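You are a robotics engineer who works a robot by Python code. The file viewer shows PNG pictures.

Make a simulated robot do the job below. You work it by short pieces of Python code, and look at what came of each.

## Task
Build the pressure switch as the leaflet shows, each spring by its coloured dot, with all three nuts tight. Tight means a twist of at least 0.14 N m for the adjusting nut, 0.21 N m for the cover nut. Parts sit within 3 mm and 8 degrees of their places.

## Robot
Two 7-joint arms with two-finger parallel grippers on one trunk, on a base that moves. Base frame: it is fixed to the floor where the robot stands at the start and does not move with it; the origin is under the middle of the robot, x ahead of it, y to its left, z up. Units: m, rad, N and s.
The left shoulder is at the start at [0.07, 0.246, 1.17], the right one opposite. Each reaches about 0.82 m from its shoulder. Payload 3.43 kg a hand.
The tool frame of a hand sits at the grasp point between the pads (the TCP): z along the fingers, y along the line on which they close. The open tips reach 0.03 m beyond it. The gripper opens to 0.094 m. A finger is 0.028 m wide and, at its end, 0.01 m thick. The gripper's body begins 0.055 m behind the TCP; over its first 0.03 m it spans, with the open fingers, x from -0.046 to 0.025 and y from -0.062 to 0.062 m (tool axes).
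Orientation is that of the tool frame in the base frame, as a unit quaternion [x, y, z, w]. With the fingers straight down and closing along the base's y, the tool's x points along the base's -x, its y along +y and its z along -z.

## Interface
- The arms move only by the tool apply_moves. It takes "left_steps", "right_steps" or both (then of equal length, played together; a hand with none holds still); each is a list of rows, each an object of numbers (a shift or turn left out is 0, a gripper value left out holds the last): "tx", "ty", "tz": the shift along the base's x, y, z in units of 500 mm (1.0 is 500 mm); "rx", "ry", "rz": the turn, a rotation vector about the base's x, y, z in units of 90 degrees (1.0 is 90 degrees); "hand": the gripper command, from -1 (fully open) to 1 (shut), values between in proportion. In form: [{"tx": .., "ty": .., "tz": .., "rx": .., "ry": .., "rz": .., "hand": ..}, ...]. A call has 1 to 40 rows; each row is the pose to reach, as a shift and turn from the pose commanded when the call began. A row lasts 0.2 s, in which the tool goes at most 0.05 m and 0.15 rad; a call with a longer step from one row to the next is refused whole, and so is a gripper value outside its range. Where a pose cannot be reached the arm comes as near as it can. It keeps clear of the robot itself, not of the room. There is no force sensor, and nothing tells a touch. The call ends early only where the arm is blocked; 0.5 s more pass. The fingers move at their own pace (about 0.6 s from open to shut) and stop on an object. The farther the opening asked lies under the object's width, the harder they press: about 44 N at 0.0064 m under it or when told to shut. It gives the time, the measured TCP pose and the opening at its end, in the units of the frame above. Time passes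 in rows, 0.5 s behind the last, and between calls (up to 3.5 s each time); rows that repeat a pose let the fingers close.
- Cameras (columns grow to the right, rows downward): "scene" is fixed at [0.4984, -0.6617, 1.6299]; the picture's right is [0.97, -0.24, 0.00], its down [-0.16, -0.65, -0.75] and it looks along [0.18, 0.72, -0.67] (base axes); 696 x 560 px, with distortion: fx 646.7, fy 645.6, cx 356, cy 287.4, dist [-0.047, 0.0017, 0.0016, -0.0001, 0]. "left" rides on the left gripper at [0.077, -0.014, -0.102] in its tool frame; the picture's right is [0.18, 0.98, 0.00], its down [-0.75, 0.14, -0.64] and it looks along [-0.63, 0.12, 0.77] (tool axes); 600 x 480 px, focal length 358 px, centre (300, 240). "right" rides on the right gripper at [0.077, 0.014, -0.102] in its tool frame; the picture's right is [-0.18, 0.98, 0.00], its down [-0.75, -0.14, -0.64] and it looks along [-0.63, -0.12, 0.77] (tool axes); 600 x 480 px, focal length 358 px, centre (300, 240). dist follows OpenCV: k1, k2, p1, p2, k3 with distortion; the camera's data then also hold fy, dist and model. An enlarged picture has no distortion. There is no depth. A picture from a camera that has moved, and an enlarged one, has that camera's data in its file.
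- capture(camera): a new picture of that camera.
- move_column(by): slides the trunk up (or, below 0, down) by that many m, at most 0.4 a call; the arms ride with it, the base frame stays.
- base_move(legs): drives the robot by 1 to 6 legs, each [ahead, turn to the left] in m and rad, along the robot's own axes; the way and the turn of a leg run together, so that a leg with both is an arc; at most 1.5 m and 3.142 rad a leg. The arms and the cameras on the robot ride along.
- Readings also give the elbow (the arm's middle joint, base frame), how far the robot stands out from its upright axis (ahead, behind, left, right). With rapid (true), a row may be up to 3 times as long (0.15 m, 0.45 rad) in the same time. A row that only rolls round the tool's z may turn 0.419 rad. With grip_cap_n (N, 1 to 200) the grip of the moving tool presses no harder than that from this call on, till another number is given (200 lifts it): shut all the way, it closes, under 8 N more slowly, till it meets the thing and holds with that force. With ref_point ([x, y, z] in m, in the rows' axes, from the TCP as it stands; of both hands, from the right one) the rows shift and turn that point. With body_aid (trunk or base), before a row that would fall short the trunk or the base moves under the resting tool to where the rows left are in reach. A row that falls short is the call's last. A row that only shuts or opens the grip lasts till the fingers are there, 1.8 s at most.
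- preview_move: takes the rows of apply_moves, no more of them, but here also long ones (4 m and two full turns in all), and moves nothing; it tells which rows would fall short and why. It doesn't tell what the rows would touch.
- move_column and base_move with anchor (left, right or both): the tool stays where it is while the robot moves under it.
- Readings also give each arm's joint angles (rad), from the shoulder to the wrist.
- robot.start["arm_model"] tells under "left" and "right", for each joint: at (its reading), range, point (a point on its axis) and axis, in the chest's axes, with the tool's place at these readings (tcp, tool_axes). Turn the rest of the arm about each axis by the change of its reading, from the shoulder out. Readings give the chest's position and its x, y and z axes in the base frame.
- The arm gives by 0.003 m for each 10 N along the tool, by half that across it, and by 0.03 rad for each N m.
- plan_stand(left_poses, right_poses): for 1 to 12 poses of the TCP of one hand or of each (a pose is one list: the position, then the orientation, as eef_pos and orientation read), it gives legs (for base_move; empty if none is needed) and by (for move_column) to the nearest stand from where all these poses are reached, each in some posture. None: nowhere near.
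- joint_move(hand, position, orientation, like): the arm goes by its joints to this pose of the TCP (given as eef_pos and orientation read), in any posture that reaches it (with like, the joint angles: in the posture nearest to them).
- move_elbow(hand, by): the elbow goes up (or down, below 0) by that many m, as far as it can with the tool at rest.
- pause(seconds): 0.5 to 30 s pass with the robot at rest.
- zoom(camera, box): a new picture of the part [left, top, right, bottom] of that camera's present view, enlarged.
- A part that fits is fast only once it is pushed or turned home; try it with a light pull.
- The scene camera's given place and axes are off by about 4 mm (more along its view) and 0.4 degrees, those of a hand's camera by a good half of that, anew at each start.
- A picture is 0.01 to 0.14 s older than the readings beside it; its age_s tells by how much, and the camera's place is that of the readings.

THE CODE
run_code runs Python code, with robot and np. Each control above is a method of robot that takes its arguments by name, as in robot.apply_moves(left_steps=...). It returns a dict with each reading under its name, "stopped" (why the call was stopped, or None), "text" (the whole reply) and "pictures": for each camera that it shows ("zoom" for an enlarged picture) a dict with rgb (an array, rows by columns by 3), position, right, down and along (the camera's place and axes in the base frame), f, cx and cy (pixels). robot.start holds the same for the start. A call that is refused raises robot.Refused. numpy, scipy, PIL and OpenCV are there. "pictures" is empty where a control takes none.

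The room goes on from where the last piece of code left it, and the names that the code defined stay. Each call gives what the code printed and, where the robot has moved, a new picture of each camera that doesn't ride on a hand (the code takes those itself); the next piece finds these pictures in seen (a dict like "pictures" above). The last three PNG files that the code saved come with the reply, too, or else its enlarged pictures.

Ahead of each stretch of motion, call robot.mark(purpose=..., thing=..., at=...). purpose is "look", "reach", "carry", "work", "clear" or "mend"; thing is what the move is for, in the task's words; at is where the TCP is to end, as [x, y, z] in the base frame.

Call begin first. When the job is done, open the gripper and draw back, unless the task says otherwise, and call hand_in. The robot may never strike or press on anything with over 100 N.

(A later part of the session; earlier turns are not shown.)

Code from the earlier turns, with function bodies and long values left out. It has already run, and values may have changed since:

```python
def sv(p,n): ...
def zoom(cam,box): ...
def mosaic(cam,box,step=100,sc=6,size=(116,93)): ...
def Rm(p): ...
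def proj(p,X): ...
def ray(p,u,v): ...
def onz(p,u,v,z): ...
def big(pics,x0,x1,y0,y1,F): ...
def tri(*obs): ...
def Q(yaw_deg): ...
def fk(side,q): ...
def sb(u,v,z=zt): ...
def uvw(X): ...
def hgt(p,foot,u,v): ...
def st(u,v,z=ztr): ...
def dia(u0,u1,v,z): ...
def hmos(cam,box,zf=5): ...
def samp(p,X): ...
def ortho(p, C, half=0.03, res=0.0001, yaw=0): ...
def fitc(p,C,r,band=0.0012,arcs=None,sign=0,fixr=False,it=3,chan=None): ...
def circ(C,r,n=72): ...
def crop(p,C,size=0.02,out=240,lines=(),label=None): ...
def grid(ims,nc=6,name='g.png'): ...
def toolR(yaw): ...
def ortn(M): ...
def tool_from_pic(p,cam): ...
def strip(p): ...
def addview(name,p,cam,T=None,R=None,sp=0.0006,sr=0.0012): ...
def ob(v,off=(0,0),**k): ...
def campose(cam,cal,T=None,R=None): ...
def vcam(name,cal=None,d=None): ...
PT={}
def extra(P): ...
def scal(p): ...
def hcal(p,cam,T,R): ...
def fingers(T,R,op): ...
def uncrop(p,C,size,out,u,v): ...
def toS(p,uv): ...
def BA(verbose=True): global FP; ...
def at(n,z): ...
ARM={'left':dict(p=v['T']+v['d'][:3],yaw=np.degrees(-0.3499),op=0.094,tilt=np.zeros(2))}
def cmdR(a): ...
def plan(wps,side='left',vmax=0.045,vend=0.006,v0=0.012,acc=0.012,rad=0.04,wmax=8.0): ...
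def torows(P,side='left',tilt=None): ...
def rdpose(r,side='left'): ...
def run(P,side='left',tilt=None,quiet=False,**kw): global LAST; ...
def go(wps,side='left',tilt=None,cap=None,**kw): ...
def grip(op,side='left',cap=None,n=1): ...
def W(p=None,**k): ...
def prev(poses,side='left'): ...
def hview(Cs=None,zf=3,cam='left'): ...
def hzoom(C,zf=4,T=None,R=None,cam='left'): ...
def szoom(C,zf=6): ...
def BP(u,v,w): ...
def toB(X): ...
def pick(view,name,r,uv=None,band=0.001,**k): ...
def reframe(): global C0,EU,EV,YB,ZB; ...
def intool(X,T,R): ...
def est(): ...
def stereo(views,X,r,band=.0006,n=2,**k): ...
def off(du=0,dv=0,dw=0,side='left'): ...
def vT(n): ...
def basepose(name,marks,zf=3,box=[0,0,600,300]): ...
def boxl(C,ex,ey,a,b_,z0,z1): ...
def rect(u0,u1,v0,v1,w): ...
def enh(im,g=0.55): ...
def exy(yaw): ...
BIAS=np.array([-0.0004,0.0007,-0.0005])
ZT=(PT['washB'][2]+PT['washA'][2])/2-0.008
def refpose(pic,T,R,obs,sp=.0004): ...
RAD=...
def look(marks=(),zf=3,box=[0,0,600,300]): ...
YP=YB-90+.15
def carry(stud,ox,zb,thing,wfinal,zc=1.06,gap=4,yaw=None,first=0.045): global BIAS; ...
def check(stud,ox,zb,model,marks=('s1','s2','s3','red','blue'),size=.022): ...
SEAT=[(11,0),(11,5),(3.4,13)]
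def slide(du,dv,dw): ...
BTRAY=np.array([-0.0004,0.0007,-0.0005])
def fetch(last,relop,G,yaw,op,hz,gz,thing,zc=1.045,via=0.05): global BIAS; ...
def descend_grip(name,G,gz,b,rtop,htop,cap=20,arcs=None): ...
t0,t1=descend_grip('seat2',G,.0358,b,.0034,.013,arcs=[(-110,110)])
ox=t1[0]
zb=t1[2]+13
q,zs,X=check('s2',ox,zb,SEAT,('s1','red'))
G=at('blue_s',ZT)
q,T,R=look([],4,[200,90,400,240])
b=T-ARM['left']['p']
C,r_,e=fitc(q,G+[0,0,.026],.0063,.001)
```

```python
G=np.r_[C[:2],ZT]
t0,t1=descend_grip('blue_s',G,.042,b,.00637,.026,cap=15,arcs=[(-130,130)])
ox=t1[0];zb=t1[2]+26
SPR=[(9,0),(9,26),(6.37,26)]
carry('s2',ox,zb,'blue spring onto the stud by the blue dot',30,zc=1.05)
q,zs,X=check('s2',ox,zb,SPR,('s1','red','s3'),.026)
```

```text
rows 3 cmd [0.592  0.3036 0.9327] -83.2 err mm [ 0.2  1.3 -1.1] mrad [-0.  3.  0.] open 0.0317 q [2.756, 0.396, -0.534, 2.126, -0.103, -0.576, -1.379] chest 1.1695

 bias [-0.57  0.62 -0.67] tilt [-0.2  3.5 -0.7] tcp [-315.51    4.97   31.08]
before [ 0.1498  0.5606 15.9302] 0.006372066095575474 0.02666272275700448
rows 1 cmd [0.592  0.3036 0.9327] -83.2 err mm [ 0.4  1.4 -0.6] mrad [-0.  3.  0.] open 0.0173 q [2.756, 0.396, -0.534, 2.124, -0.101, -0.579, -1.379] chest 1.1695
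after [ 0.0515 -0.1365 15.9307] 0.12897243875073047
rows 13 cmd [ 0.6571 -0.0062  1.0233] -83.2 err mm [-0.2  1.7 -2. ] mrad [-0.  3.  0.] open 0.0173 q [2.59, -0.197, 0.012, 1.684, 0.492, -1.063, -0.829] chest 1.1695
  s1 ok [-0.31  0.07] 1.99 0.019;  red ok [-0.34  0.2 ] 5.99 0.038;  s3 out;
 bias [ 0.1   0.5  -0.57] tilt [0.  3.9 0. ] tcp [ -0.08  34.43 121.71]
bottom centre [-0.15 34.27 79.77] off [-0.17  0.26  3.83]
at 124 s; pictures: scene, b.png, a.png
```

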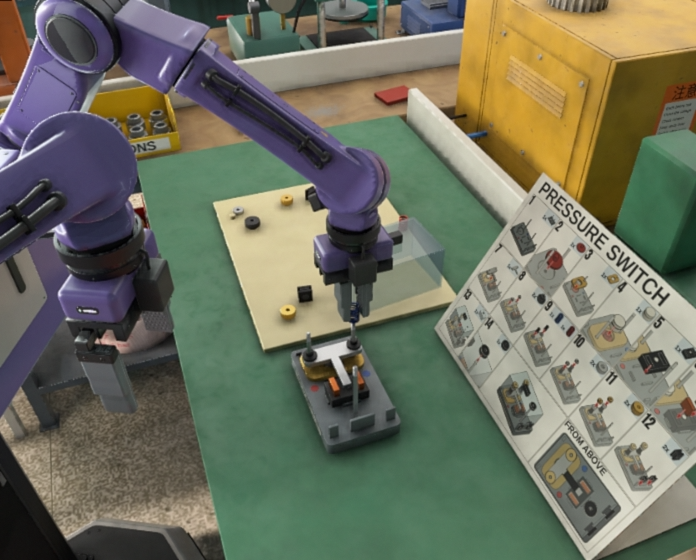

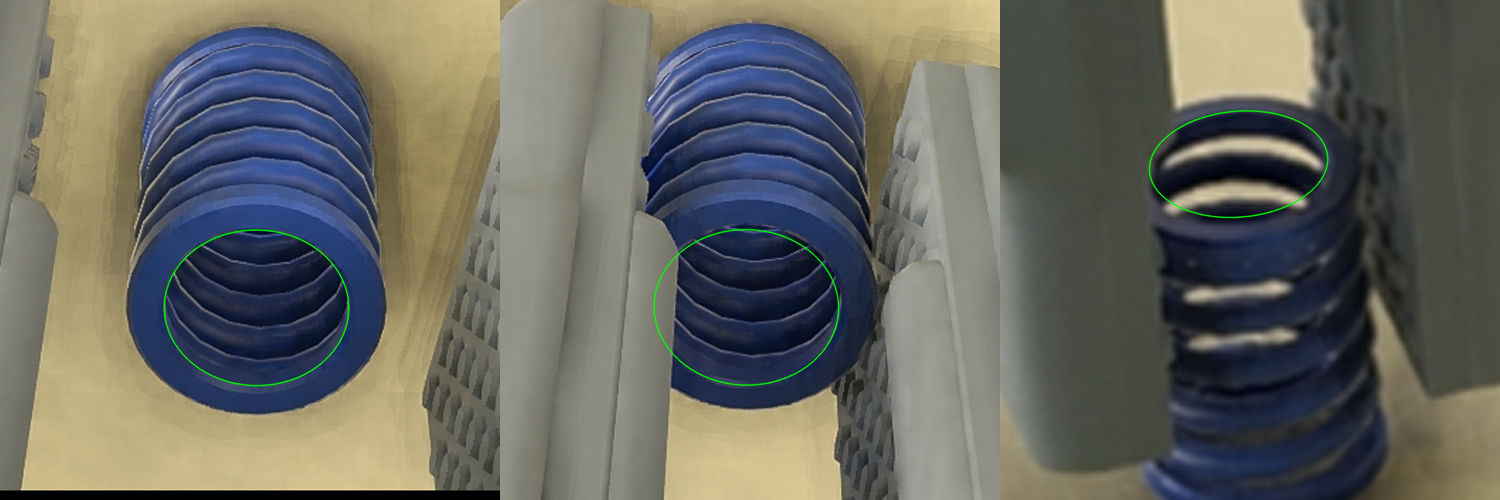

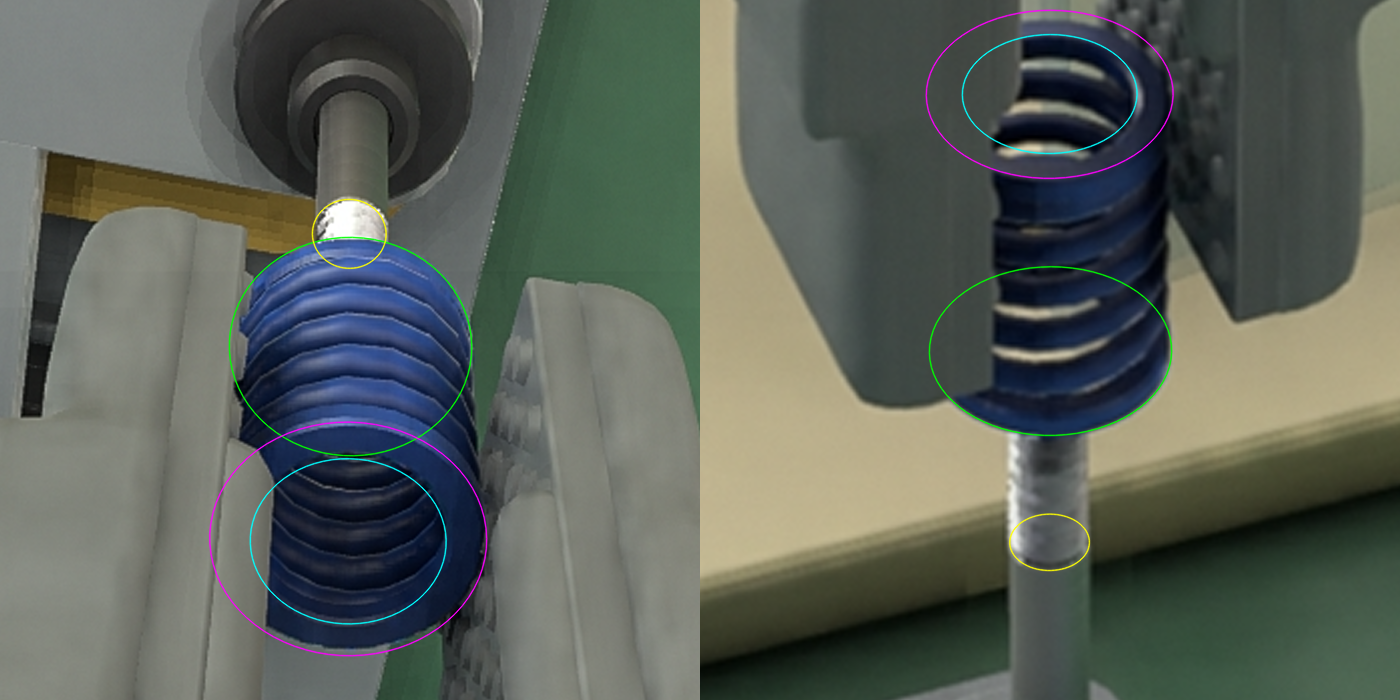

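```python
def slide2(du,dv,dw,slow=10):
    go([W(off(du,dv,-2),v=.004,r=.001),W(off(du,dv,dw+slow),v=.014,r=0),W(off(du,dv,dw),v=.004)],vend=.003,v0=.004)
slide2(.1,-.15,-49.7)
q,zs,X=check('s2',ox,zb,SPR,('s1','red'),.026)
```

```text
rows 7 cmd [ 0.6569 -0.0063  0.9736] -83.2 err mm [-0.5  1.  -0.9] mrad [-0.  3.  0.] open 0.0173 q [2.487, -0.201, 0.012, 1.693, 0.457, -0.929, -0.874] chest 1.1695
  s1 ok [-0.24  0.51] 1.98 0.021;  red ok [-0.23  0.71] 5.98 0.004;
 bias [ 0.03  0.35 -0.22] tilt [-0.3  1.9  0.4] tcp [ 0.16 34.18 72.35]
bottom centre [ 0.11 34.1  30.42] off [  0.1    0.1  -45.52]
at 126 s; pictures: scene, a.png
```

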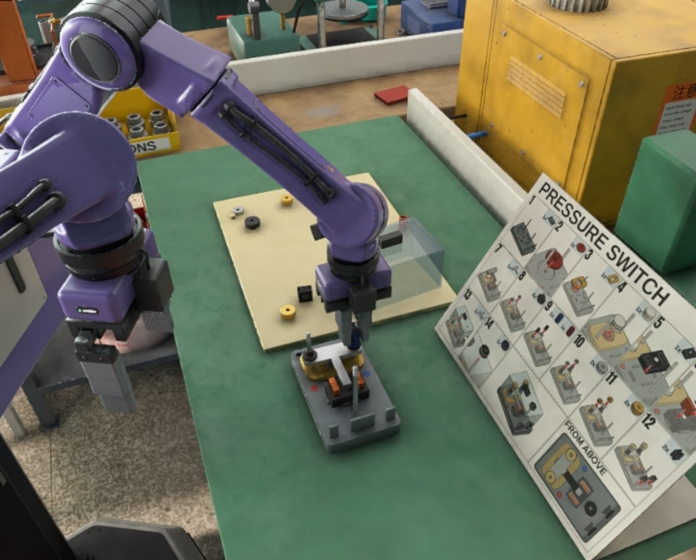

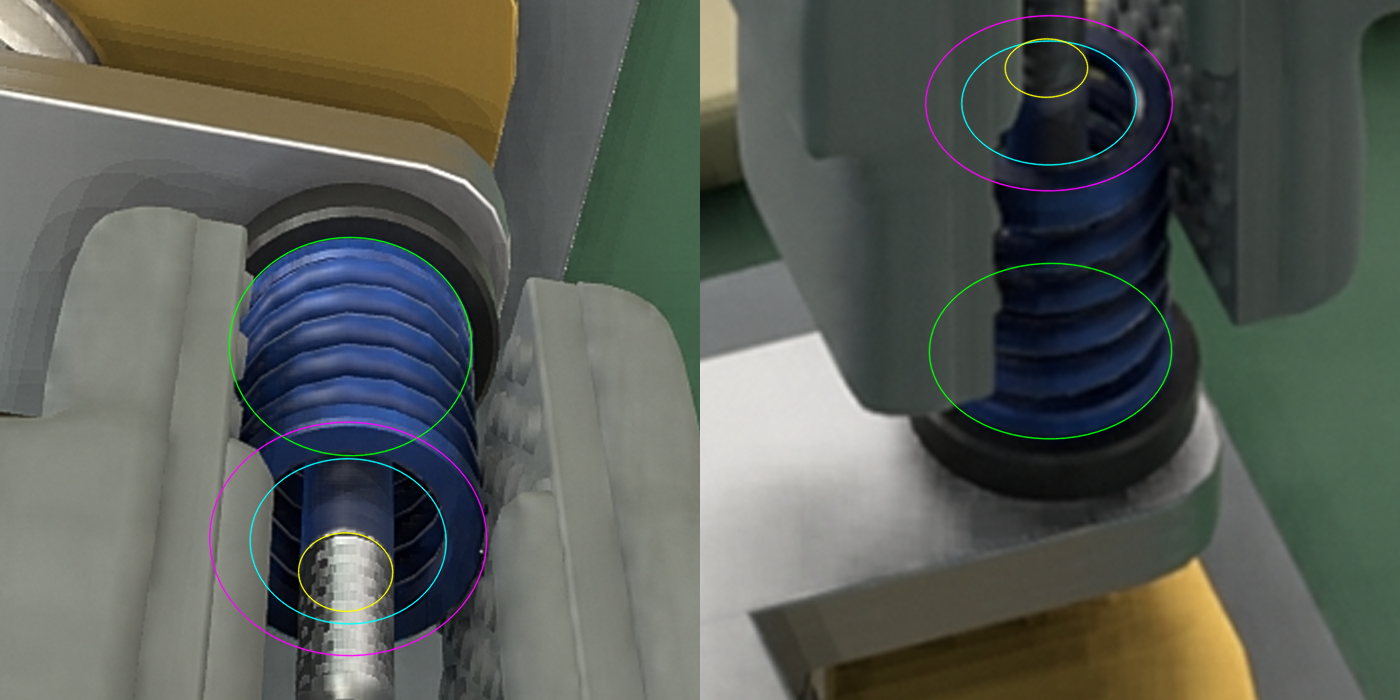

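```python
G=at('red_s',ZT);BTRAY=np.array([-0.0005,0.001,-0.0006])
fetch('blue spring',0.031,G,YP,0.032,0.068,0.042,'red spring',zc=1.047,via=0.035)
q,T,R=look([],4,[200,90,400,240]);b=T-ARM['left']['p']
C,r_,e=fitc(q,G+[0,0,.026],.00637,.0012);print(C-G,r_,e)
grid([crop(q,C,.02,600,[circ(C,r_),circ(C,.009),circ(C-[0,0,.026],.009)]),crop(szoom(BP(30,0,30)),BP(0,0,35),.06,600,[circ(BP(0,34,56),.009)])],2,'b.png')
```

```text
rows 1 cmd [ 0.6569 -0.0063  0.9736] -83.2 err mm [-0.6  0.9 -1.1] mrad [-0.  3.  0.] open 0.0314 q [2.487, -0.201, 0.012, 1.693, 0.457, -0.929, -0.874] chest 1.1695
rows 14 cmd [0.8303 0.3051 0.9587] -83.2 err mm [ 0.1  0.6 -1.3] mrad [-0.  3.  0.] open 0.0314 q [2.068, 0.469, -0.236, 0.892, 0.365, -1.323, -1.25] chest 1.1703

 bias [-0.32  1.04 -0.91] tilt [ 0.2  3.7 -0.4] tcp [-289.83  242.15   56.84]
[ 0.0004 -0.0002  0.026 ] 0.006382869009033661 0.044145900783202144
at 130 s; pictures: scene, b.png
```

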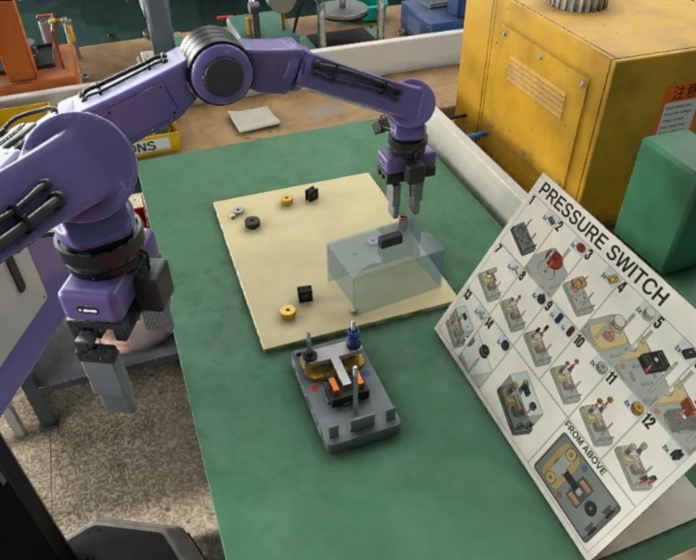

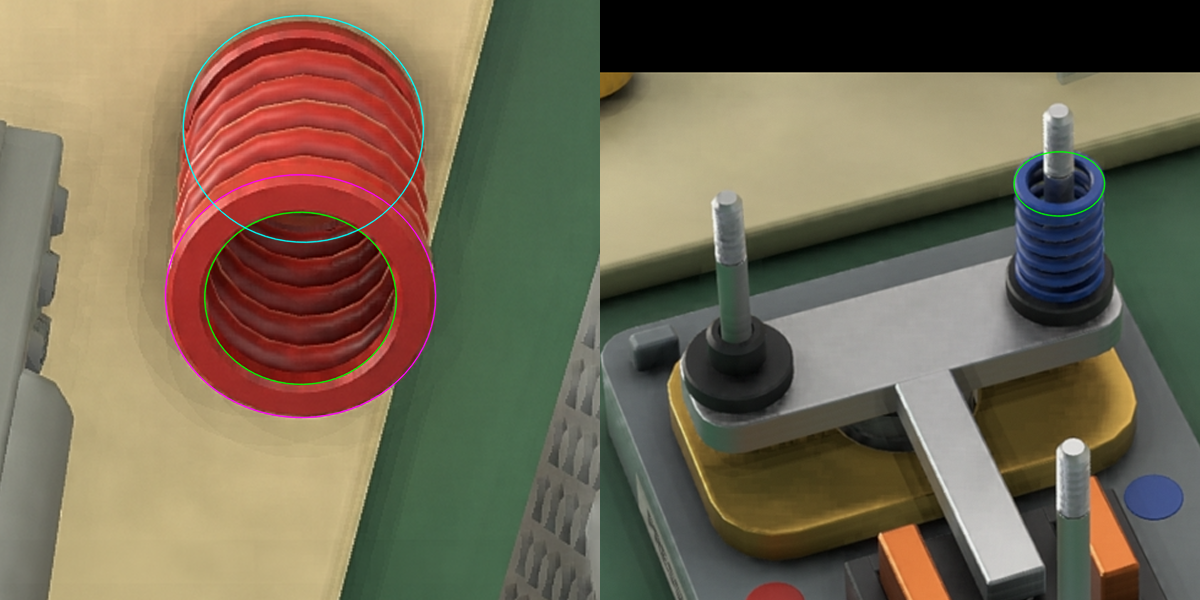

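```python
G=np.r_[C[:2],ZT]
t0,t1=descend_grip('red_s',G,.042,b,.00637,.026,cap=15,arcs=[(-130,130)])
ox=0.5*(t1[0]+t0[0]);zb=t1[2]+26
carry('s1',ox,zb,'red spring onto the stud by the red dot',30,zc=1.06)
q,zs,X=check('s1',ox,zb,SPR,('s2','blue','s3'),.026)
```

```text
rows 3 cmd [0.8306 0.3049 0.9329] -83.2 err mm [ 0.   1.5 -1. ] mrad [-2.  4.  0.] open 0.0314 q [2.011, 0.476, -0.218, 0.878, 0.36, -1.278, -1.269] chest 1.1703

 bias [-0.48  1.17 -0.82] tilt [-0.2  3.1  0.1] tcp [-289.74  242.23   31.08]
before [ 0.1957 -0.0262 15.9363] 0.006356841612527095 0.04705601553740402
rows 1 cmd [0.8306 0.3049 0.9329] -83.2 err mm [ 1.3  1.4 -0.3] mrad [-2.  4.  0.] open 0.0173 q [2.009, 0.476, -0.216, 0.871, 0.361, -1.283, -1.267] chest 1.1703
after [-0.0798 -0.1178 15.9366] 0.05904439067604128
rows 16 cmd [ 0.5895 -0.014   1.0233] -83.2 err mm [-0.6  0.3  0.4] mrad [-1.  1.  0.] open 0.0173 q [2.754, -0.161, 0.169, 1.927, 0.365, -0.944, -0.714] chest 1.1699
  s2 ok [-0.13  0.67] 1.98 0.019;  blue ok [-0.25  0.78] 6.0 0.036;  s3 out;
 bias [-0.27 -0.21 -0.03] tilt [-0.9  1.4 -0. ] tcp [  0.55 -34.03 122.29]
bottom centre [  0.52 -34.09  80.35] off [ 0.54 -0.09  4.37]
at 136 s; pictures: scene, b.png, a.png
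```

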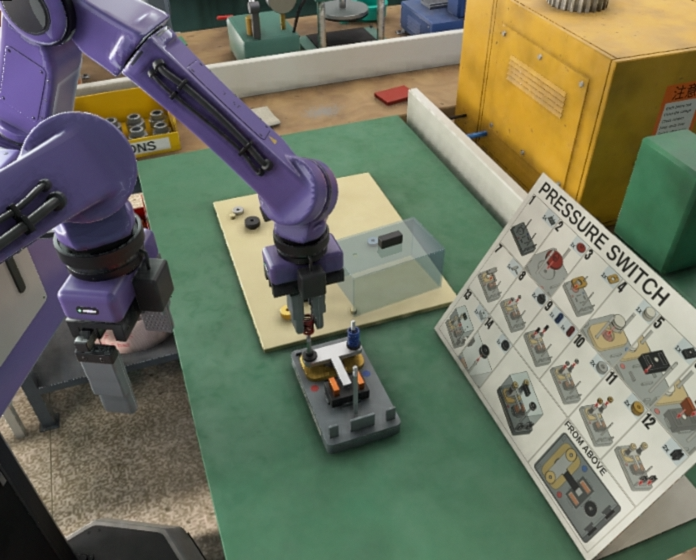

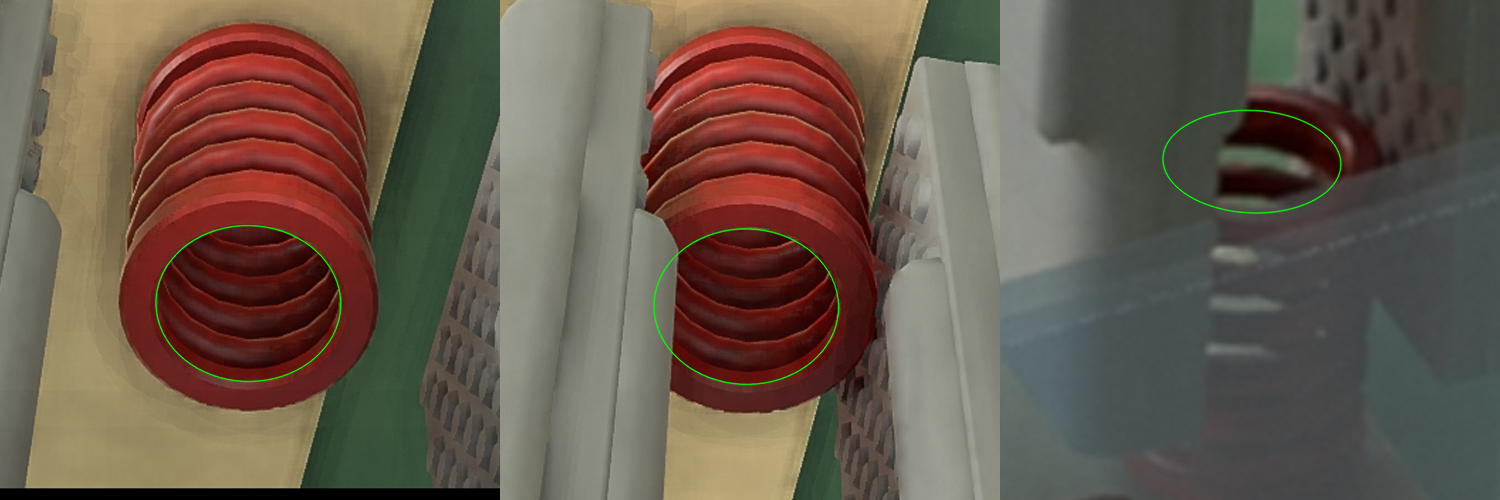

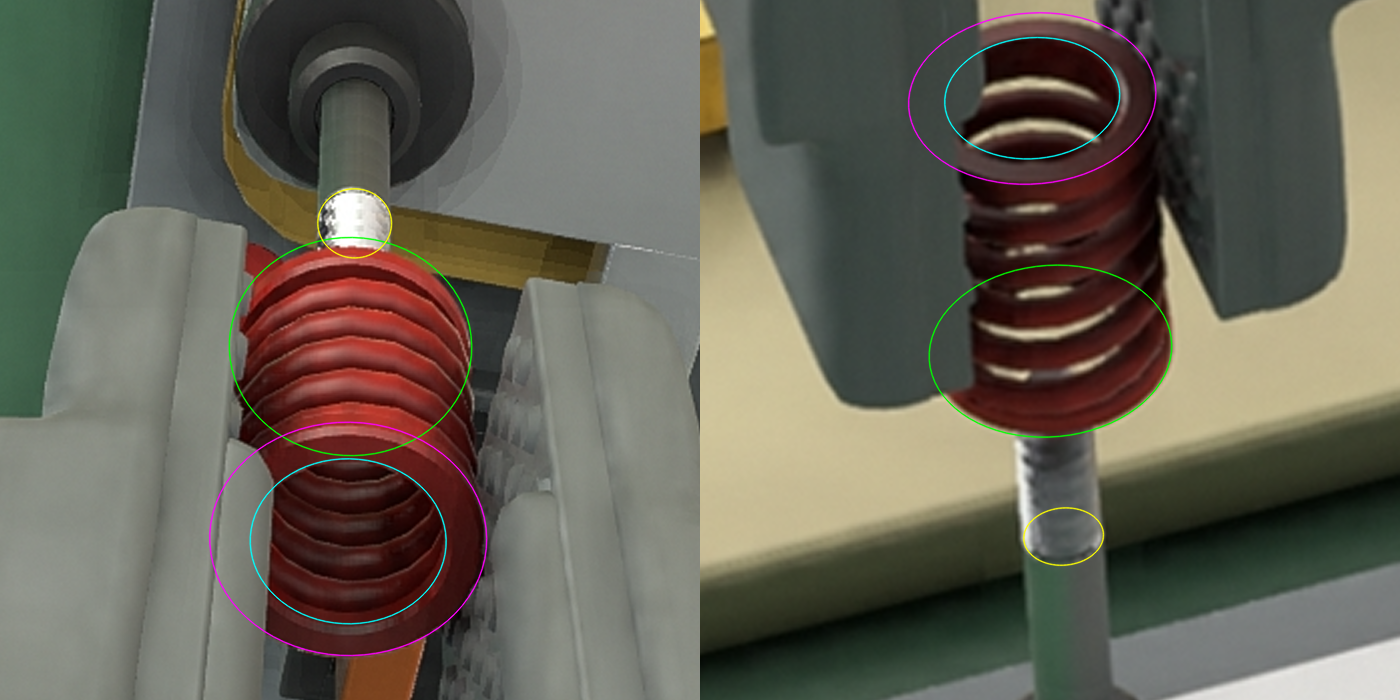

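```python
slide2(-.7,.05,-50.2)
q,zs,X=check('s1',ox,zb,SPR,('s2','blue'),.026)
pg=tri((vcam('L0'),1619,299),(vcam('L2'),1517,527),(vcam('S'),224,376))
print('peg',pg,pg[0]-PT['washA'])
```

```text
rows 7 cmd [ 0.5895 -0.0133  0.9731] -83.2 err mm [-1.2  0.4 -0.5] mrad [-1.  1.  0.] open 0.0173 q [2.637, -0.176, 0.162, 1.939, 0.323, -0.791, -0.763] chest 1.1699
  s2 ok [0.09 0.71] 1.97 0.02;  blue ok [0.02 0.81] 6.0 0.033;
 bias [-0.8  -0.19 -0.16] tilt [-0.9  1.2 -0.9] tcp [ -0.23 -34.5   71.96]
bottom centre [ -0.25 -34.56  30.03] off [ -0.23  -0.55 -45.96]
peg (array([0.5146, 0.4228, 0.8972]), [0.3, 0.7, 0.4]) [-0.0129 -0.0159 -0.0009]
at 138 s; pictures: scene, a.png
```

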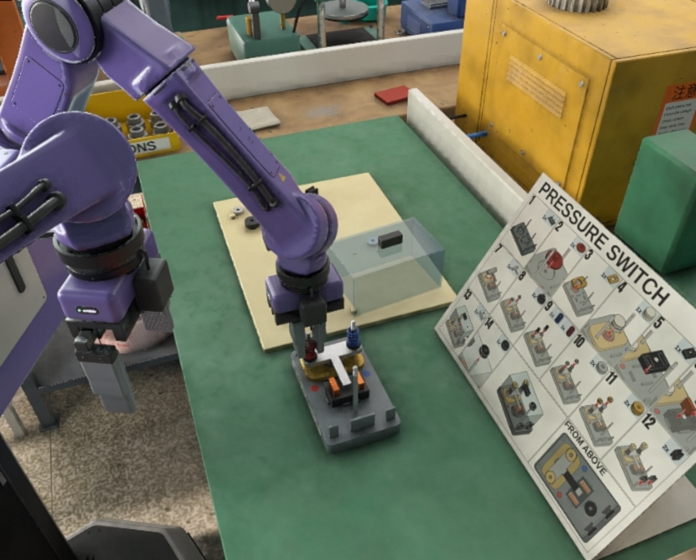

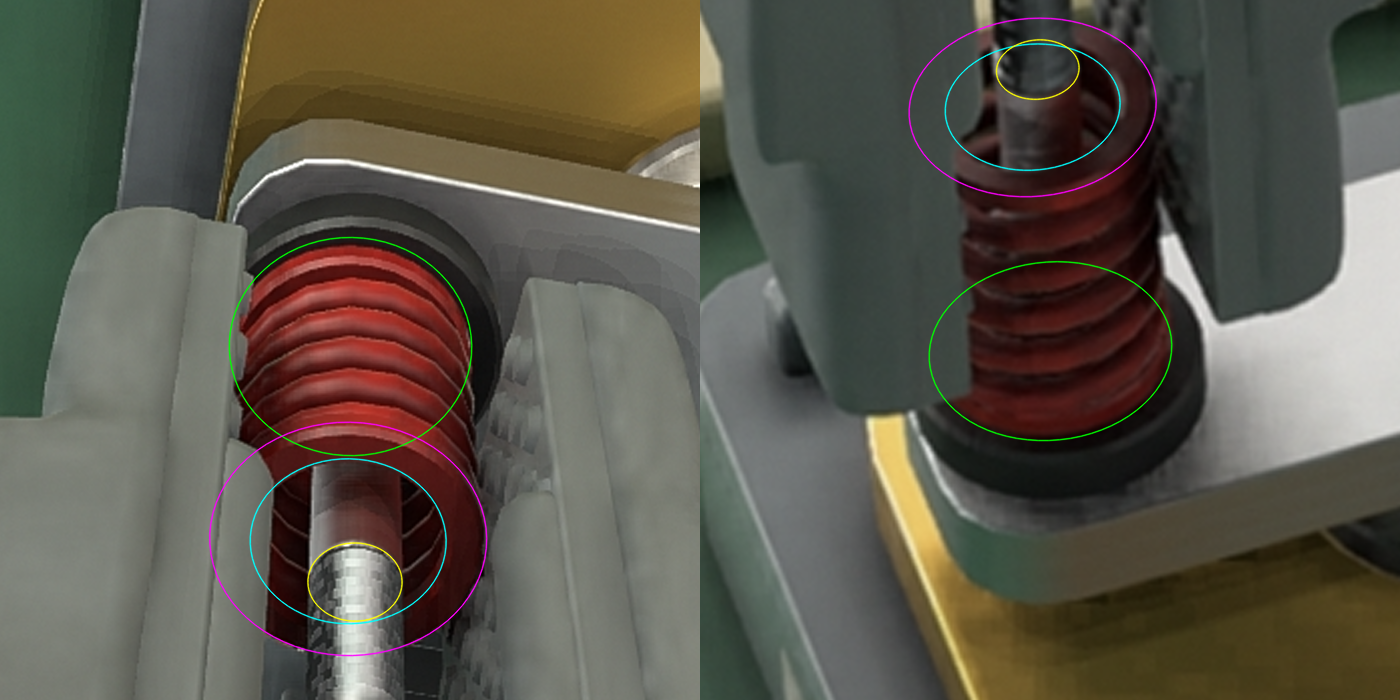

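```python
G=at('washB',ZT)
fetch('red spring',0.031,G,YP,0.036,0.052,0.032,'first washer',zc=1.047,via=0.012)
q,T,R=look([],4,[200,90,400,240]);b=T-ARM['left']['p']
C,r_,e=fitc(q,G+[0,0,.008],.0107,.0012,arcs=[(-180,0)]);print(C-G,r_,e)
C2,r2,e=fitc(q,C,.0042,.0005,fixr=True);print(C2-G,r2,e)
grid([crop(q,C,.02,600,[circ(C,r_),circ(C2,.0042),circ(C-[0,0,.008],.011)]),crop(szoom(BP(30,0,30)),BP(0,0,35),.06,600,[circ(BP(0,-34,56),.009)])],2,'b.png')
```

```text
rows 1 cmd [ 0.5895 -0.0133  0.9731] -83.2 err mm [-0.6  0.8 -1.6] mrad [-1.  1.  0.] open 0.0311 q [2.634, -0.176, 0.161, 1.939, 0.323, -0.787, -0.763] chest 1.1699
rows 14 cmd [0.7626 0.2732 0.9427] -83.2 err mm [-0.7  1.  -1.3] mrad [ 0.  0. -3.] open 0.0352 q [2.337, 0.449, -0.241, 1.396, 0.11, -1.004, -1.223] chest 1.1683

 bias [-0.47  1.17 -0.48] tilt [-1.  -1.4 -0.6] tcp [-266.09  171.06   41.26]
[-0.    -0.     0.008] 0.010998460023585732 0.031556937797505374
[ 0.0001 -0.0004  0.008 ] 0.0042 0.019207304075413538
at 142 s; pictures: scene, b.png
```

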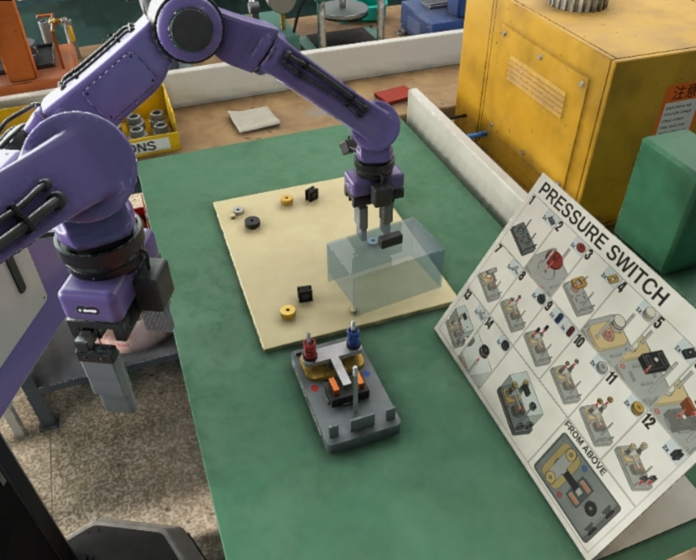

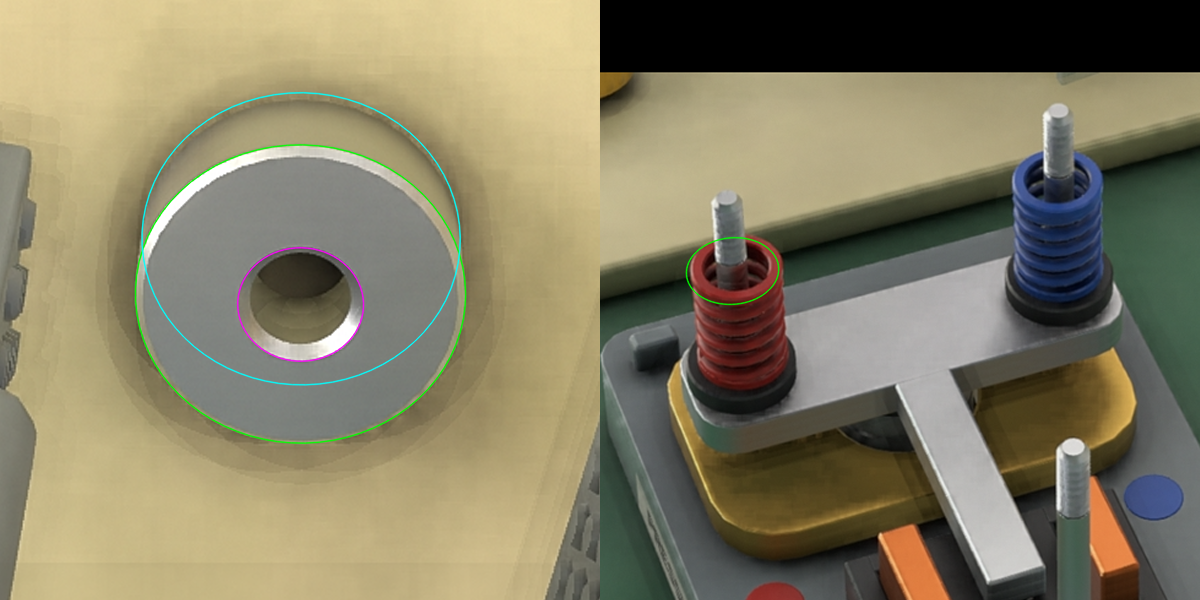

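```python
G=np.r_[C2[:2],ZT]
t0,t1=descend_grip('washB',G,.032,b,.0042,.008,cap=20)
ox=t1[0];zb=t1[2]+8
WSH=[(11,0),(11,7.4),(4.2,8)]
carry('s2',ox,zb,'first washer onto the blue spring',56,zc=1.058,first=0.04)
q,zs,X=check('s2',ox,zb,WSH,('s1','red','s3'),.022)
```

```text
rows 3 cmd [0.7627 0.2727 0.9227] -83.2 err mm [ 0.   0.4 -2.7] mrad [-1. -1. -3.] open 0.0352 q [2.286, 0.456, -0.223, 1.384, 0.101, -0.963, -1.236] chest 1.1683

 bias [-0.27  0.65 -0.82] tilt [-1.6 -1.7 -1.4] tcp [-265.06  171.23   20.86]
before [ 1.0303 -0.3702 23.7133] 0.004027634346254791 0.04924752020955485
rows 1 cmd [0.7627 0.2727 0.9227] -83.2 err mm [ 0.4  0.7 -2.6] mrad [-1. -1. -5.] open 0.0211 q [2.285, 0.457, -0.223, 1.381, 0.101, -0.967, -1.236] chest 1.1683
after [ 0.9539  0.0659 23.7135] 0.019800480390180265
rows 15 cmd [ 0.6572 -0.0071  1.013 ] -83.2 err mm [-1.4  1.3  0.1] mrad [-4. -2. -3.] open 0.0211 q [2.567, -0.11, 0.084, 1.691, 0.333, -1.016, -0.742] chest 1.1686
  s1 ok [-0.19  0.19] 1.99 0.019;  red ok [-0.2   0.36] 5.98 0.036;  s3 out;
 bias [-0.32  0.22 -0.45] tilt [-2.  -1.  -0.5] tcp [  1.05  33.98 111.61]
bottom centre [ 0.16 34.   79.89] off [ 0.14 -0.    3.95]
at 148 s; pictures: scene, b.png, a.png
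```

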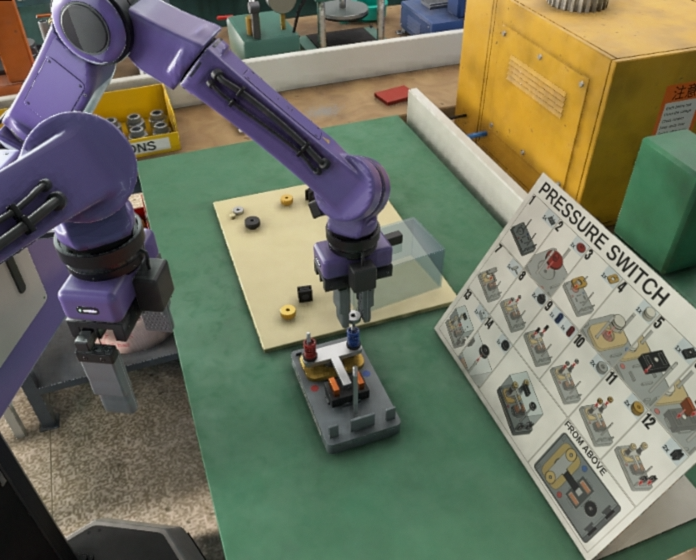

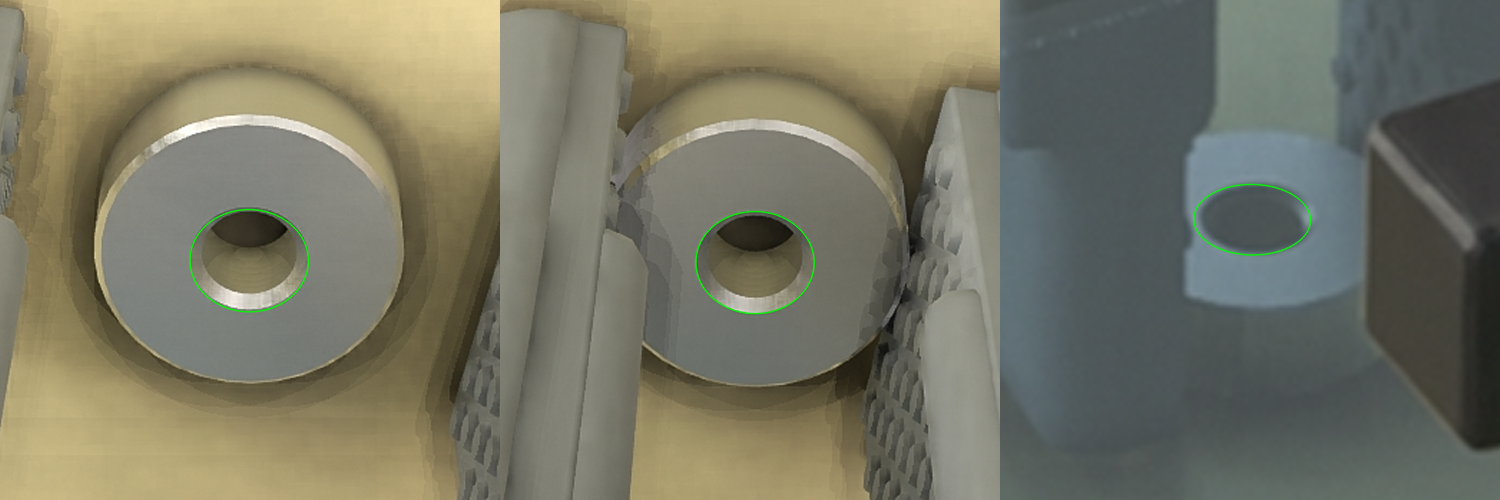

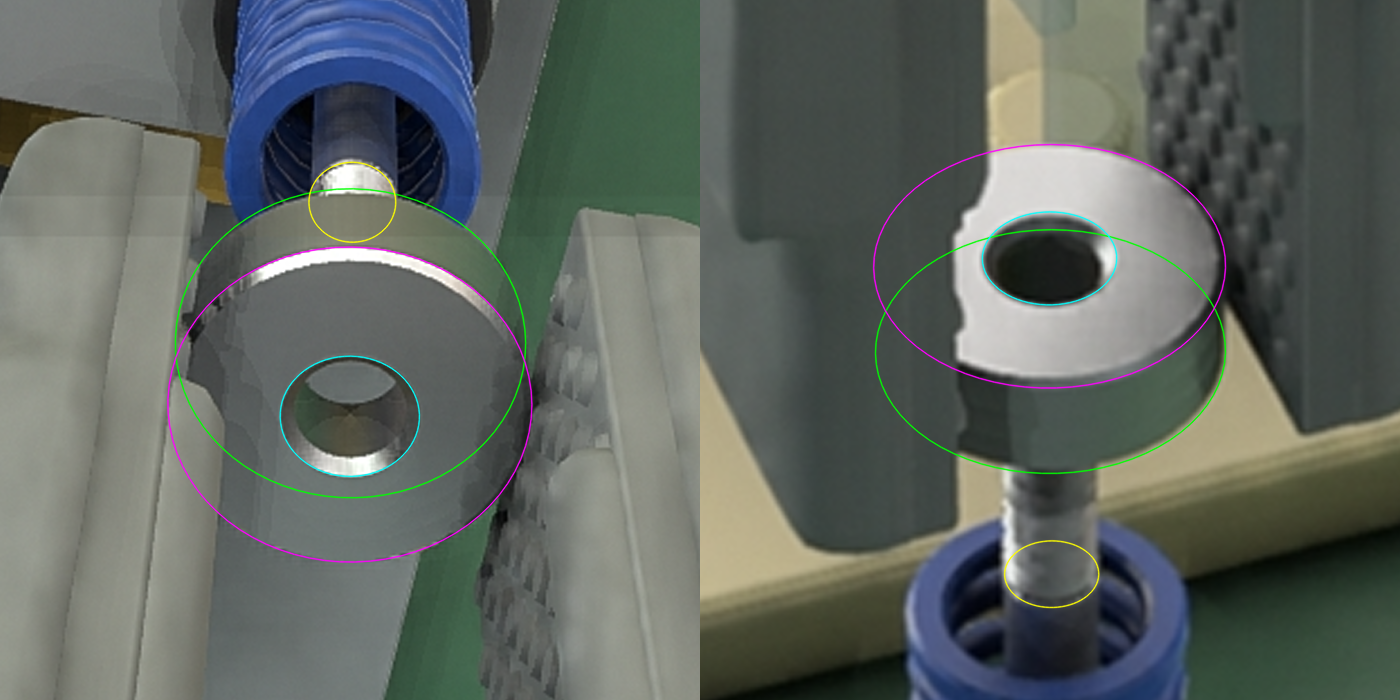

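```python
slide(-.15,0,-23.8)
q,zs,X=check('s2',ox,zb,WSH,('s1','red'),.022)
C,r_,e=fitc(q,X+[0,0,.0074],.011,.001,arcs=[(30,160)],fixr=True);print(toB(C),e)
assert abs(toB(X)[2]-56)<1.0 and np.linalg.norm((C-X)[:2])<.0005
G=at('washA',ZT)
fetch('first washer',0.034,G,-124,0.034,0.052,0.032,'second washer',zc=1.03)
q,T,R=look(['blk'],3,[100,0,500,280]);b=T-ARM['left']['p']
C,r_,e=fitc(q,G+[0,0,.0074],.011,.0012,fixr=True);print(C-G,r_,e)
grid([crop(q,C,.035,700,[circ(C,r_),circ(C+[0,0,.0006],.0042),circ(C-[0,0,.0074],.011)]),ortho(q,G+[0,0,.008],.035,.0001,-124)],2,'b.png')
```

```text
rows 5 cmd [ 0.6572 -0.0069  0.9892] -83.2 err mm [-0.3 -0.4 -1. ] mrad [ 0.  0. -3.] open 0.0211 q [2.52, -0.113, 0.082, 1.696, 0.314, -0.951, -0.761] chest 1.1686
  s1 ok [0.13 0.46] 1.99 0.021;  red ok [0.03 0.6 ] 5.96 0.031;
 bias [-0.34 -0.02 -0.21] tilt [-1.6 -1.2 -1.2] tcp [ 1.13 33.93 88.05]
bottom centre [ 0.23 33.96 56.33] off [  0.22  -0.04 -19.61]
[ 1.0985 34.1597 63.7348] 0.0295660917179405
Traceback (most recent call last):
  File "code71", line 4, in <module>
    assert abs(toB(X)[2]-56)<1.0 and np.linalg.norm((C-X)[:2])<.0005
           ^^^^^^^^^^^^^^^^^^^^^^^^^^^^^^^^^^^^^^^^^^^^^^^^^^^^^^^^^
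AssertionError
at 149 s; pictures: scene, a.png
```

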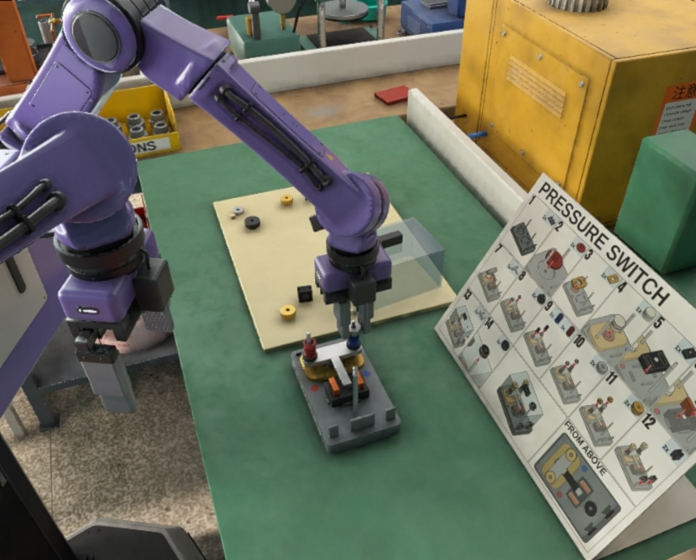

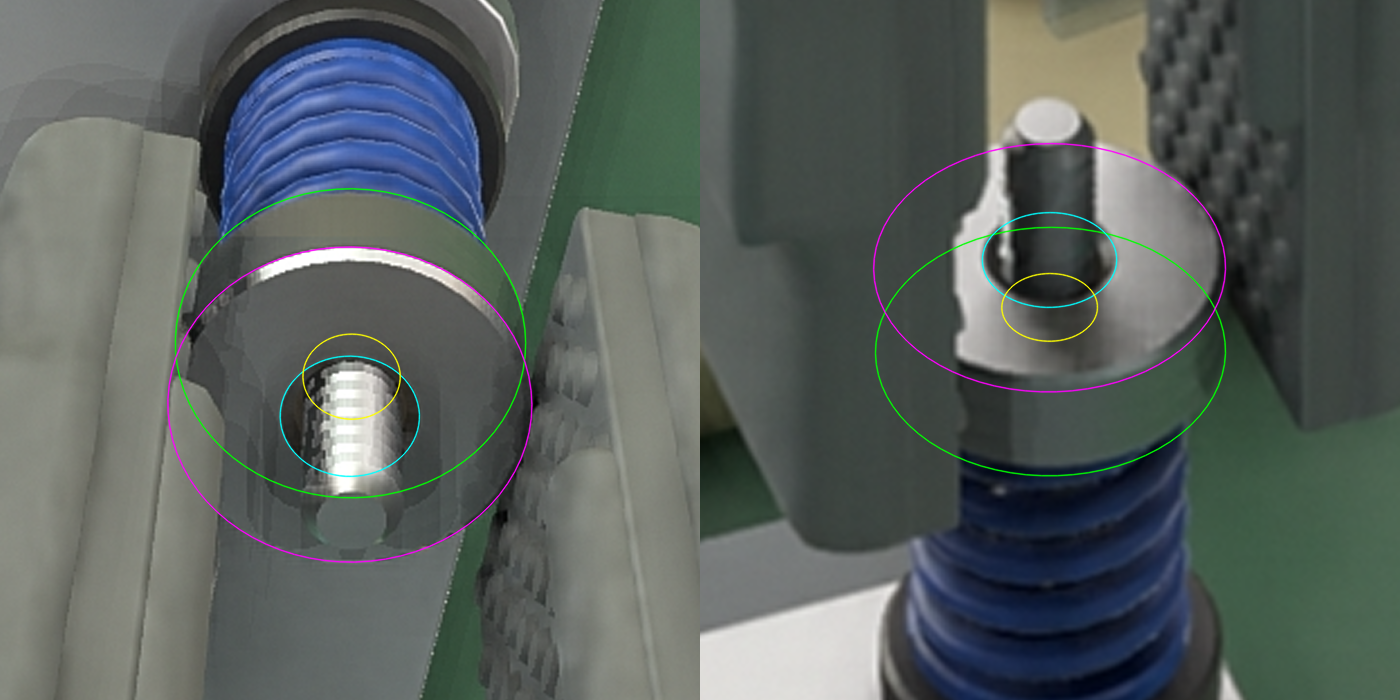

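```python
G=at('washA',ZT)
fetch('first washer',0.034,G,-124,0.034,0.052,0.032,'second washer',zc=1.03)
q,T,R=look(['blk'],3,[100,0,500,280]);b=T-ARM['left']['p']
C,r_,e=fitc(q,G+[0,0,.008],.0042,.0008,fixr=True);print(C-G,r_,e)
grid([crop(q,C,.035,700,[circ(C,r_),circ(C-[0,0,.0006],.011),circ(C-[0,0,.008],.011)]),ortho(q,G+[0,0,.008],.035,.0001,-124)],2,'b.png')
```

```text
rows 1 cmd [ 0.6572 -0.0069  0.9892] -83.2 err mm [-0.3 -0.4 -1.2] mrad [-3. -0. -3.] open 0.0339 q [2.52, -0.113, 0.082, 1.696, 0.312, -0.951, -0.761] chest 1.1686
rows 15 cmd [0.528  0.4377 0.9427] -124.0 err mm [ 0.3  2.6 -0.3] mrad [-0.  4. -1.] open 0.0339 q [2.847, 0.435, -0.984, 2.1, 0.188, -0.611, -2.73] chest 1.1698
  blk BAD [ 0.89 -0.17] 3.04 0.269;
 bias [-0.44  1.22 -0.56] tilt [-0.4  5.2  0.6] tcp [-456.7   -42.89   41.19]
[-0.0004 -0.0001  0.008 ] 0.0042 0.019657226910114796
at 153 s; pictures: scene, b.png
```

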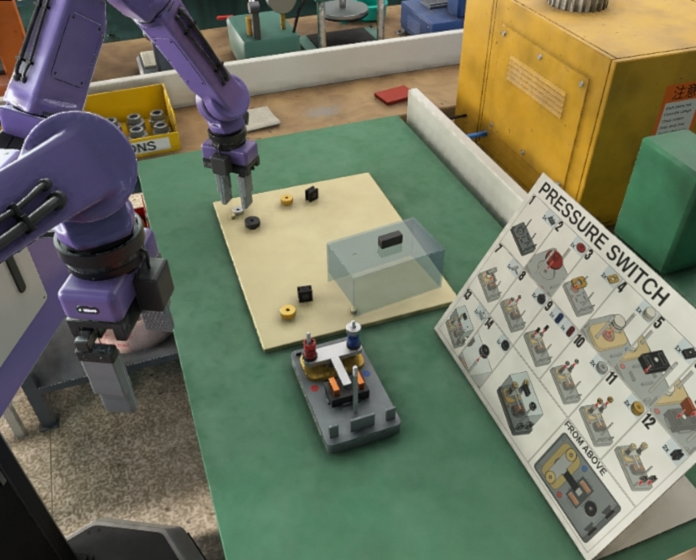

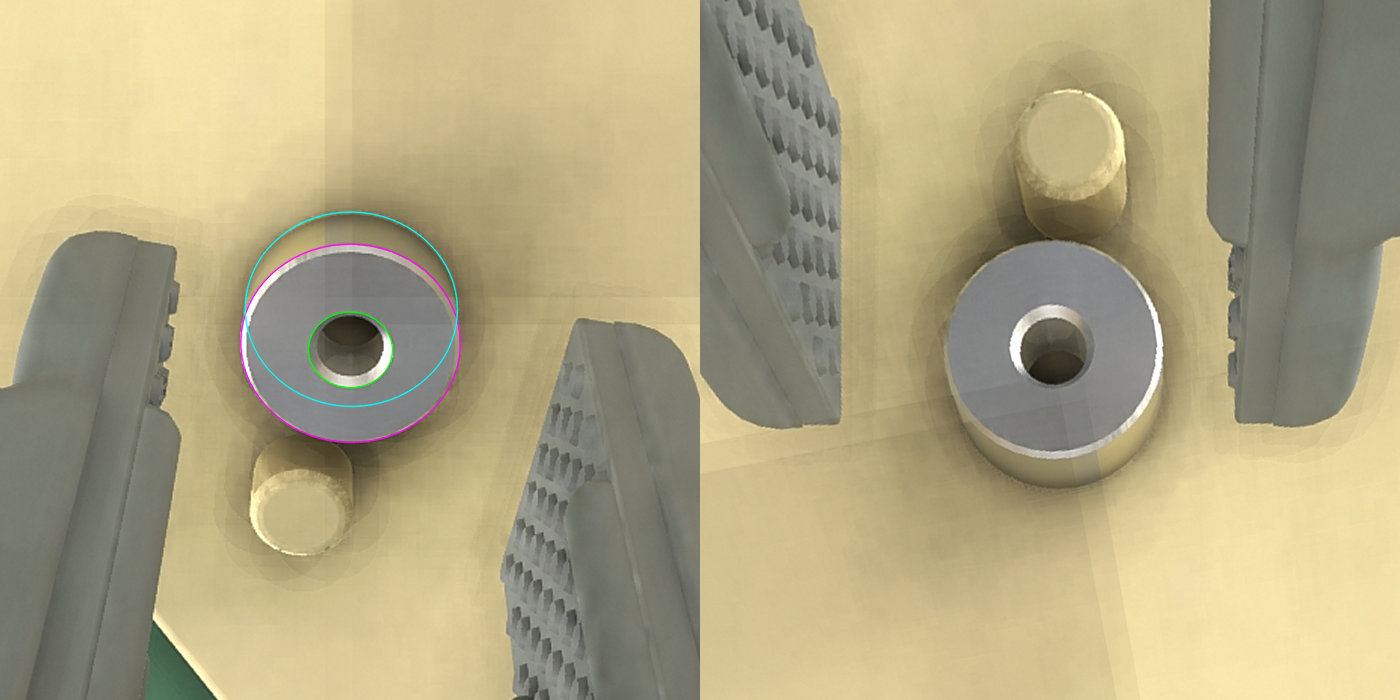

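```python
G=np.r_[C[:2],ZT]
t0,t1=descend_grip('washA',G,.0322,b,.0042,.008,cap=20)
ox=t1[0];zb=t1[2]+8
carry('s1',ox,zb,'second washer onto the red spring',56,zc=1.04,first=0.06)
q,zs,X=check('s1',ox,zb,WSH,('s2','blue','s3'),.022)
```

```text
rows 3 cmd [0.5276 0.4374 0.9229] -124.0 err mm [ 0.8  0.8 -0.2] mrad [ 3.  4. -1.] open 0.0339 q [2.812, 0.483, -0.965, 2.094, 0.168, -0.548, -2.74] chest 1.1698

 bias [-0.35  0.96 -0.6 ] tilt [2.2 3.5 1.1] tcp [-456.2   -43.28   21.32]
before [ 0.4971 -0.1438 24.1781] 0.004021412925660473 0.057326124974082335
rows 1 cmd [0.5276 0.4374 0.9229] -124.0 err mm [ 0.9  0.8 -0.1] mrad [-0.  4. -1.] open 0.0211 q [2.813, 0.483, -0.965, 2.093, 0.168, -0.55, -2.74] chest 1.1698
after [ 0.4662  0.0721 24.1778] 0.018556449708884582
rows 16 cmd [ 0.5896 -0.0144  1.0135] -83.2 err mm [-0.4 -0.1 -1.4] mrad [-2.  4. -5.] open 0.0211 q [2.726, -0.164, 0.166, 1.927, 0.36, -0.913, -0.731] chest 1.17
  s2 ok [0.02 0.43] 1.98 0.02;  blue ok [-0.13  0.55] 6.01 0.034;  s3 out;
 bias [-0.18  0.01 -0.73] tilt [-1.4  3.6 -3.2] tcp [  0.75 -33.91 111.83]
bottom centre [  0.32 -34.04  79.66] off [ 0.33 -0.03  3.67]
at 159 s; pictures: scene, b.png, a.png
```

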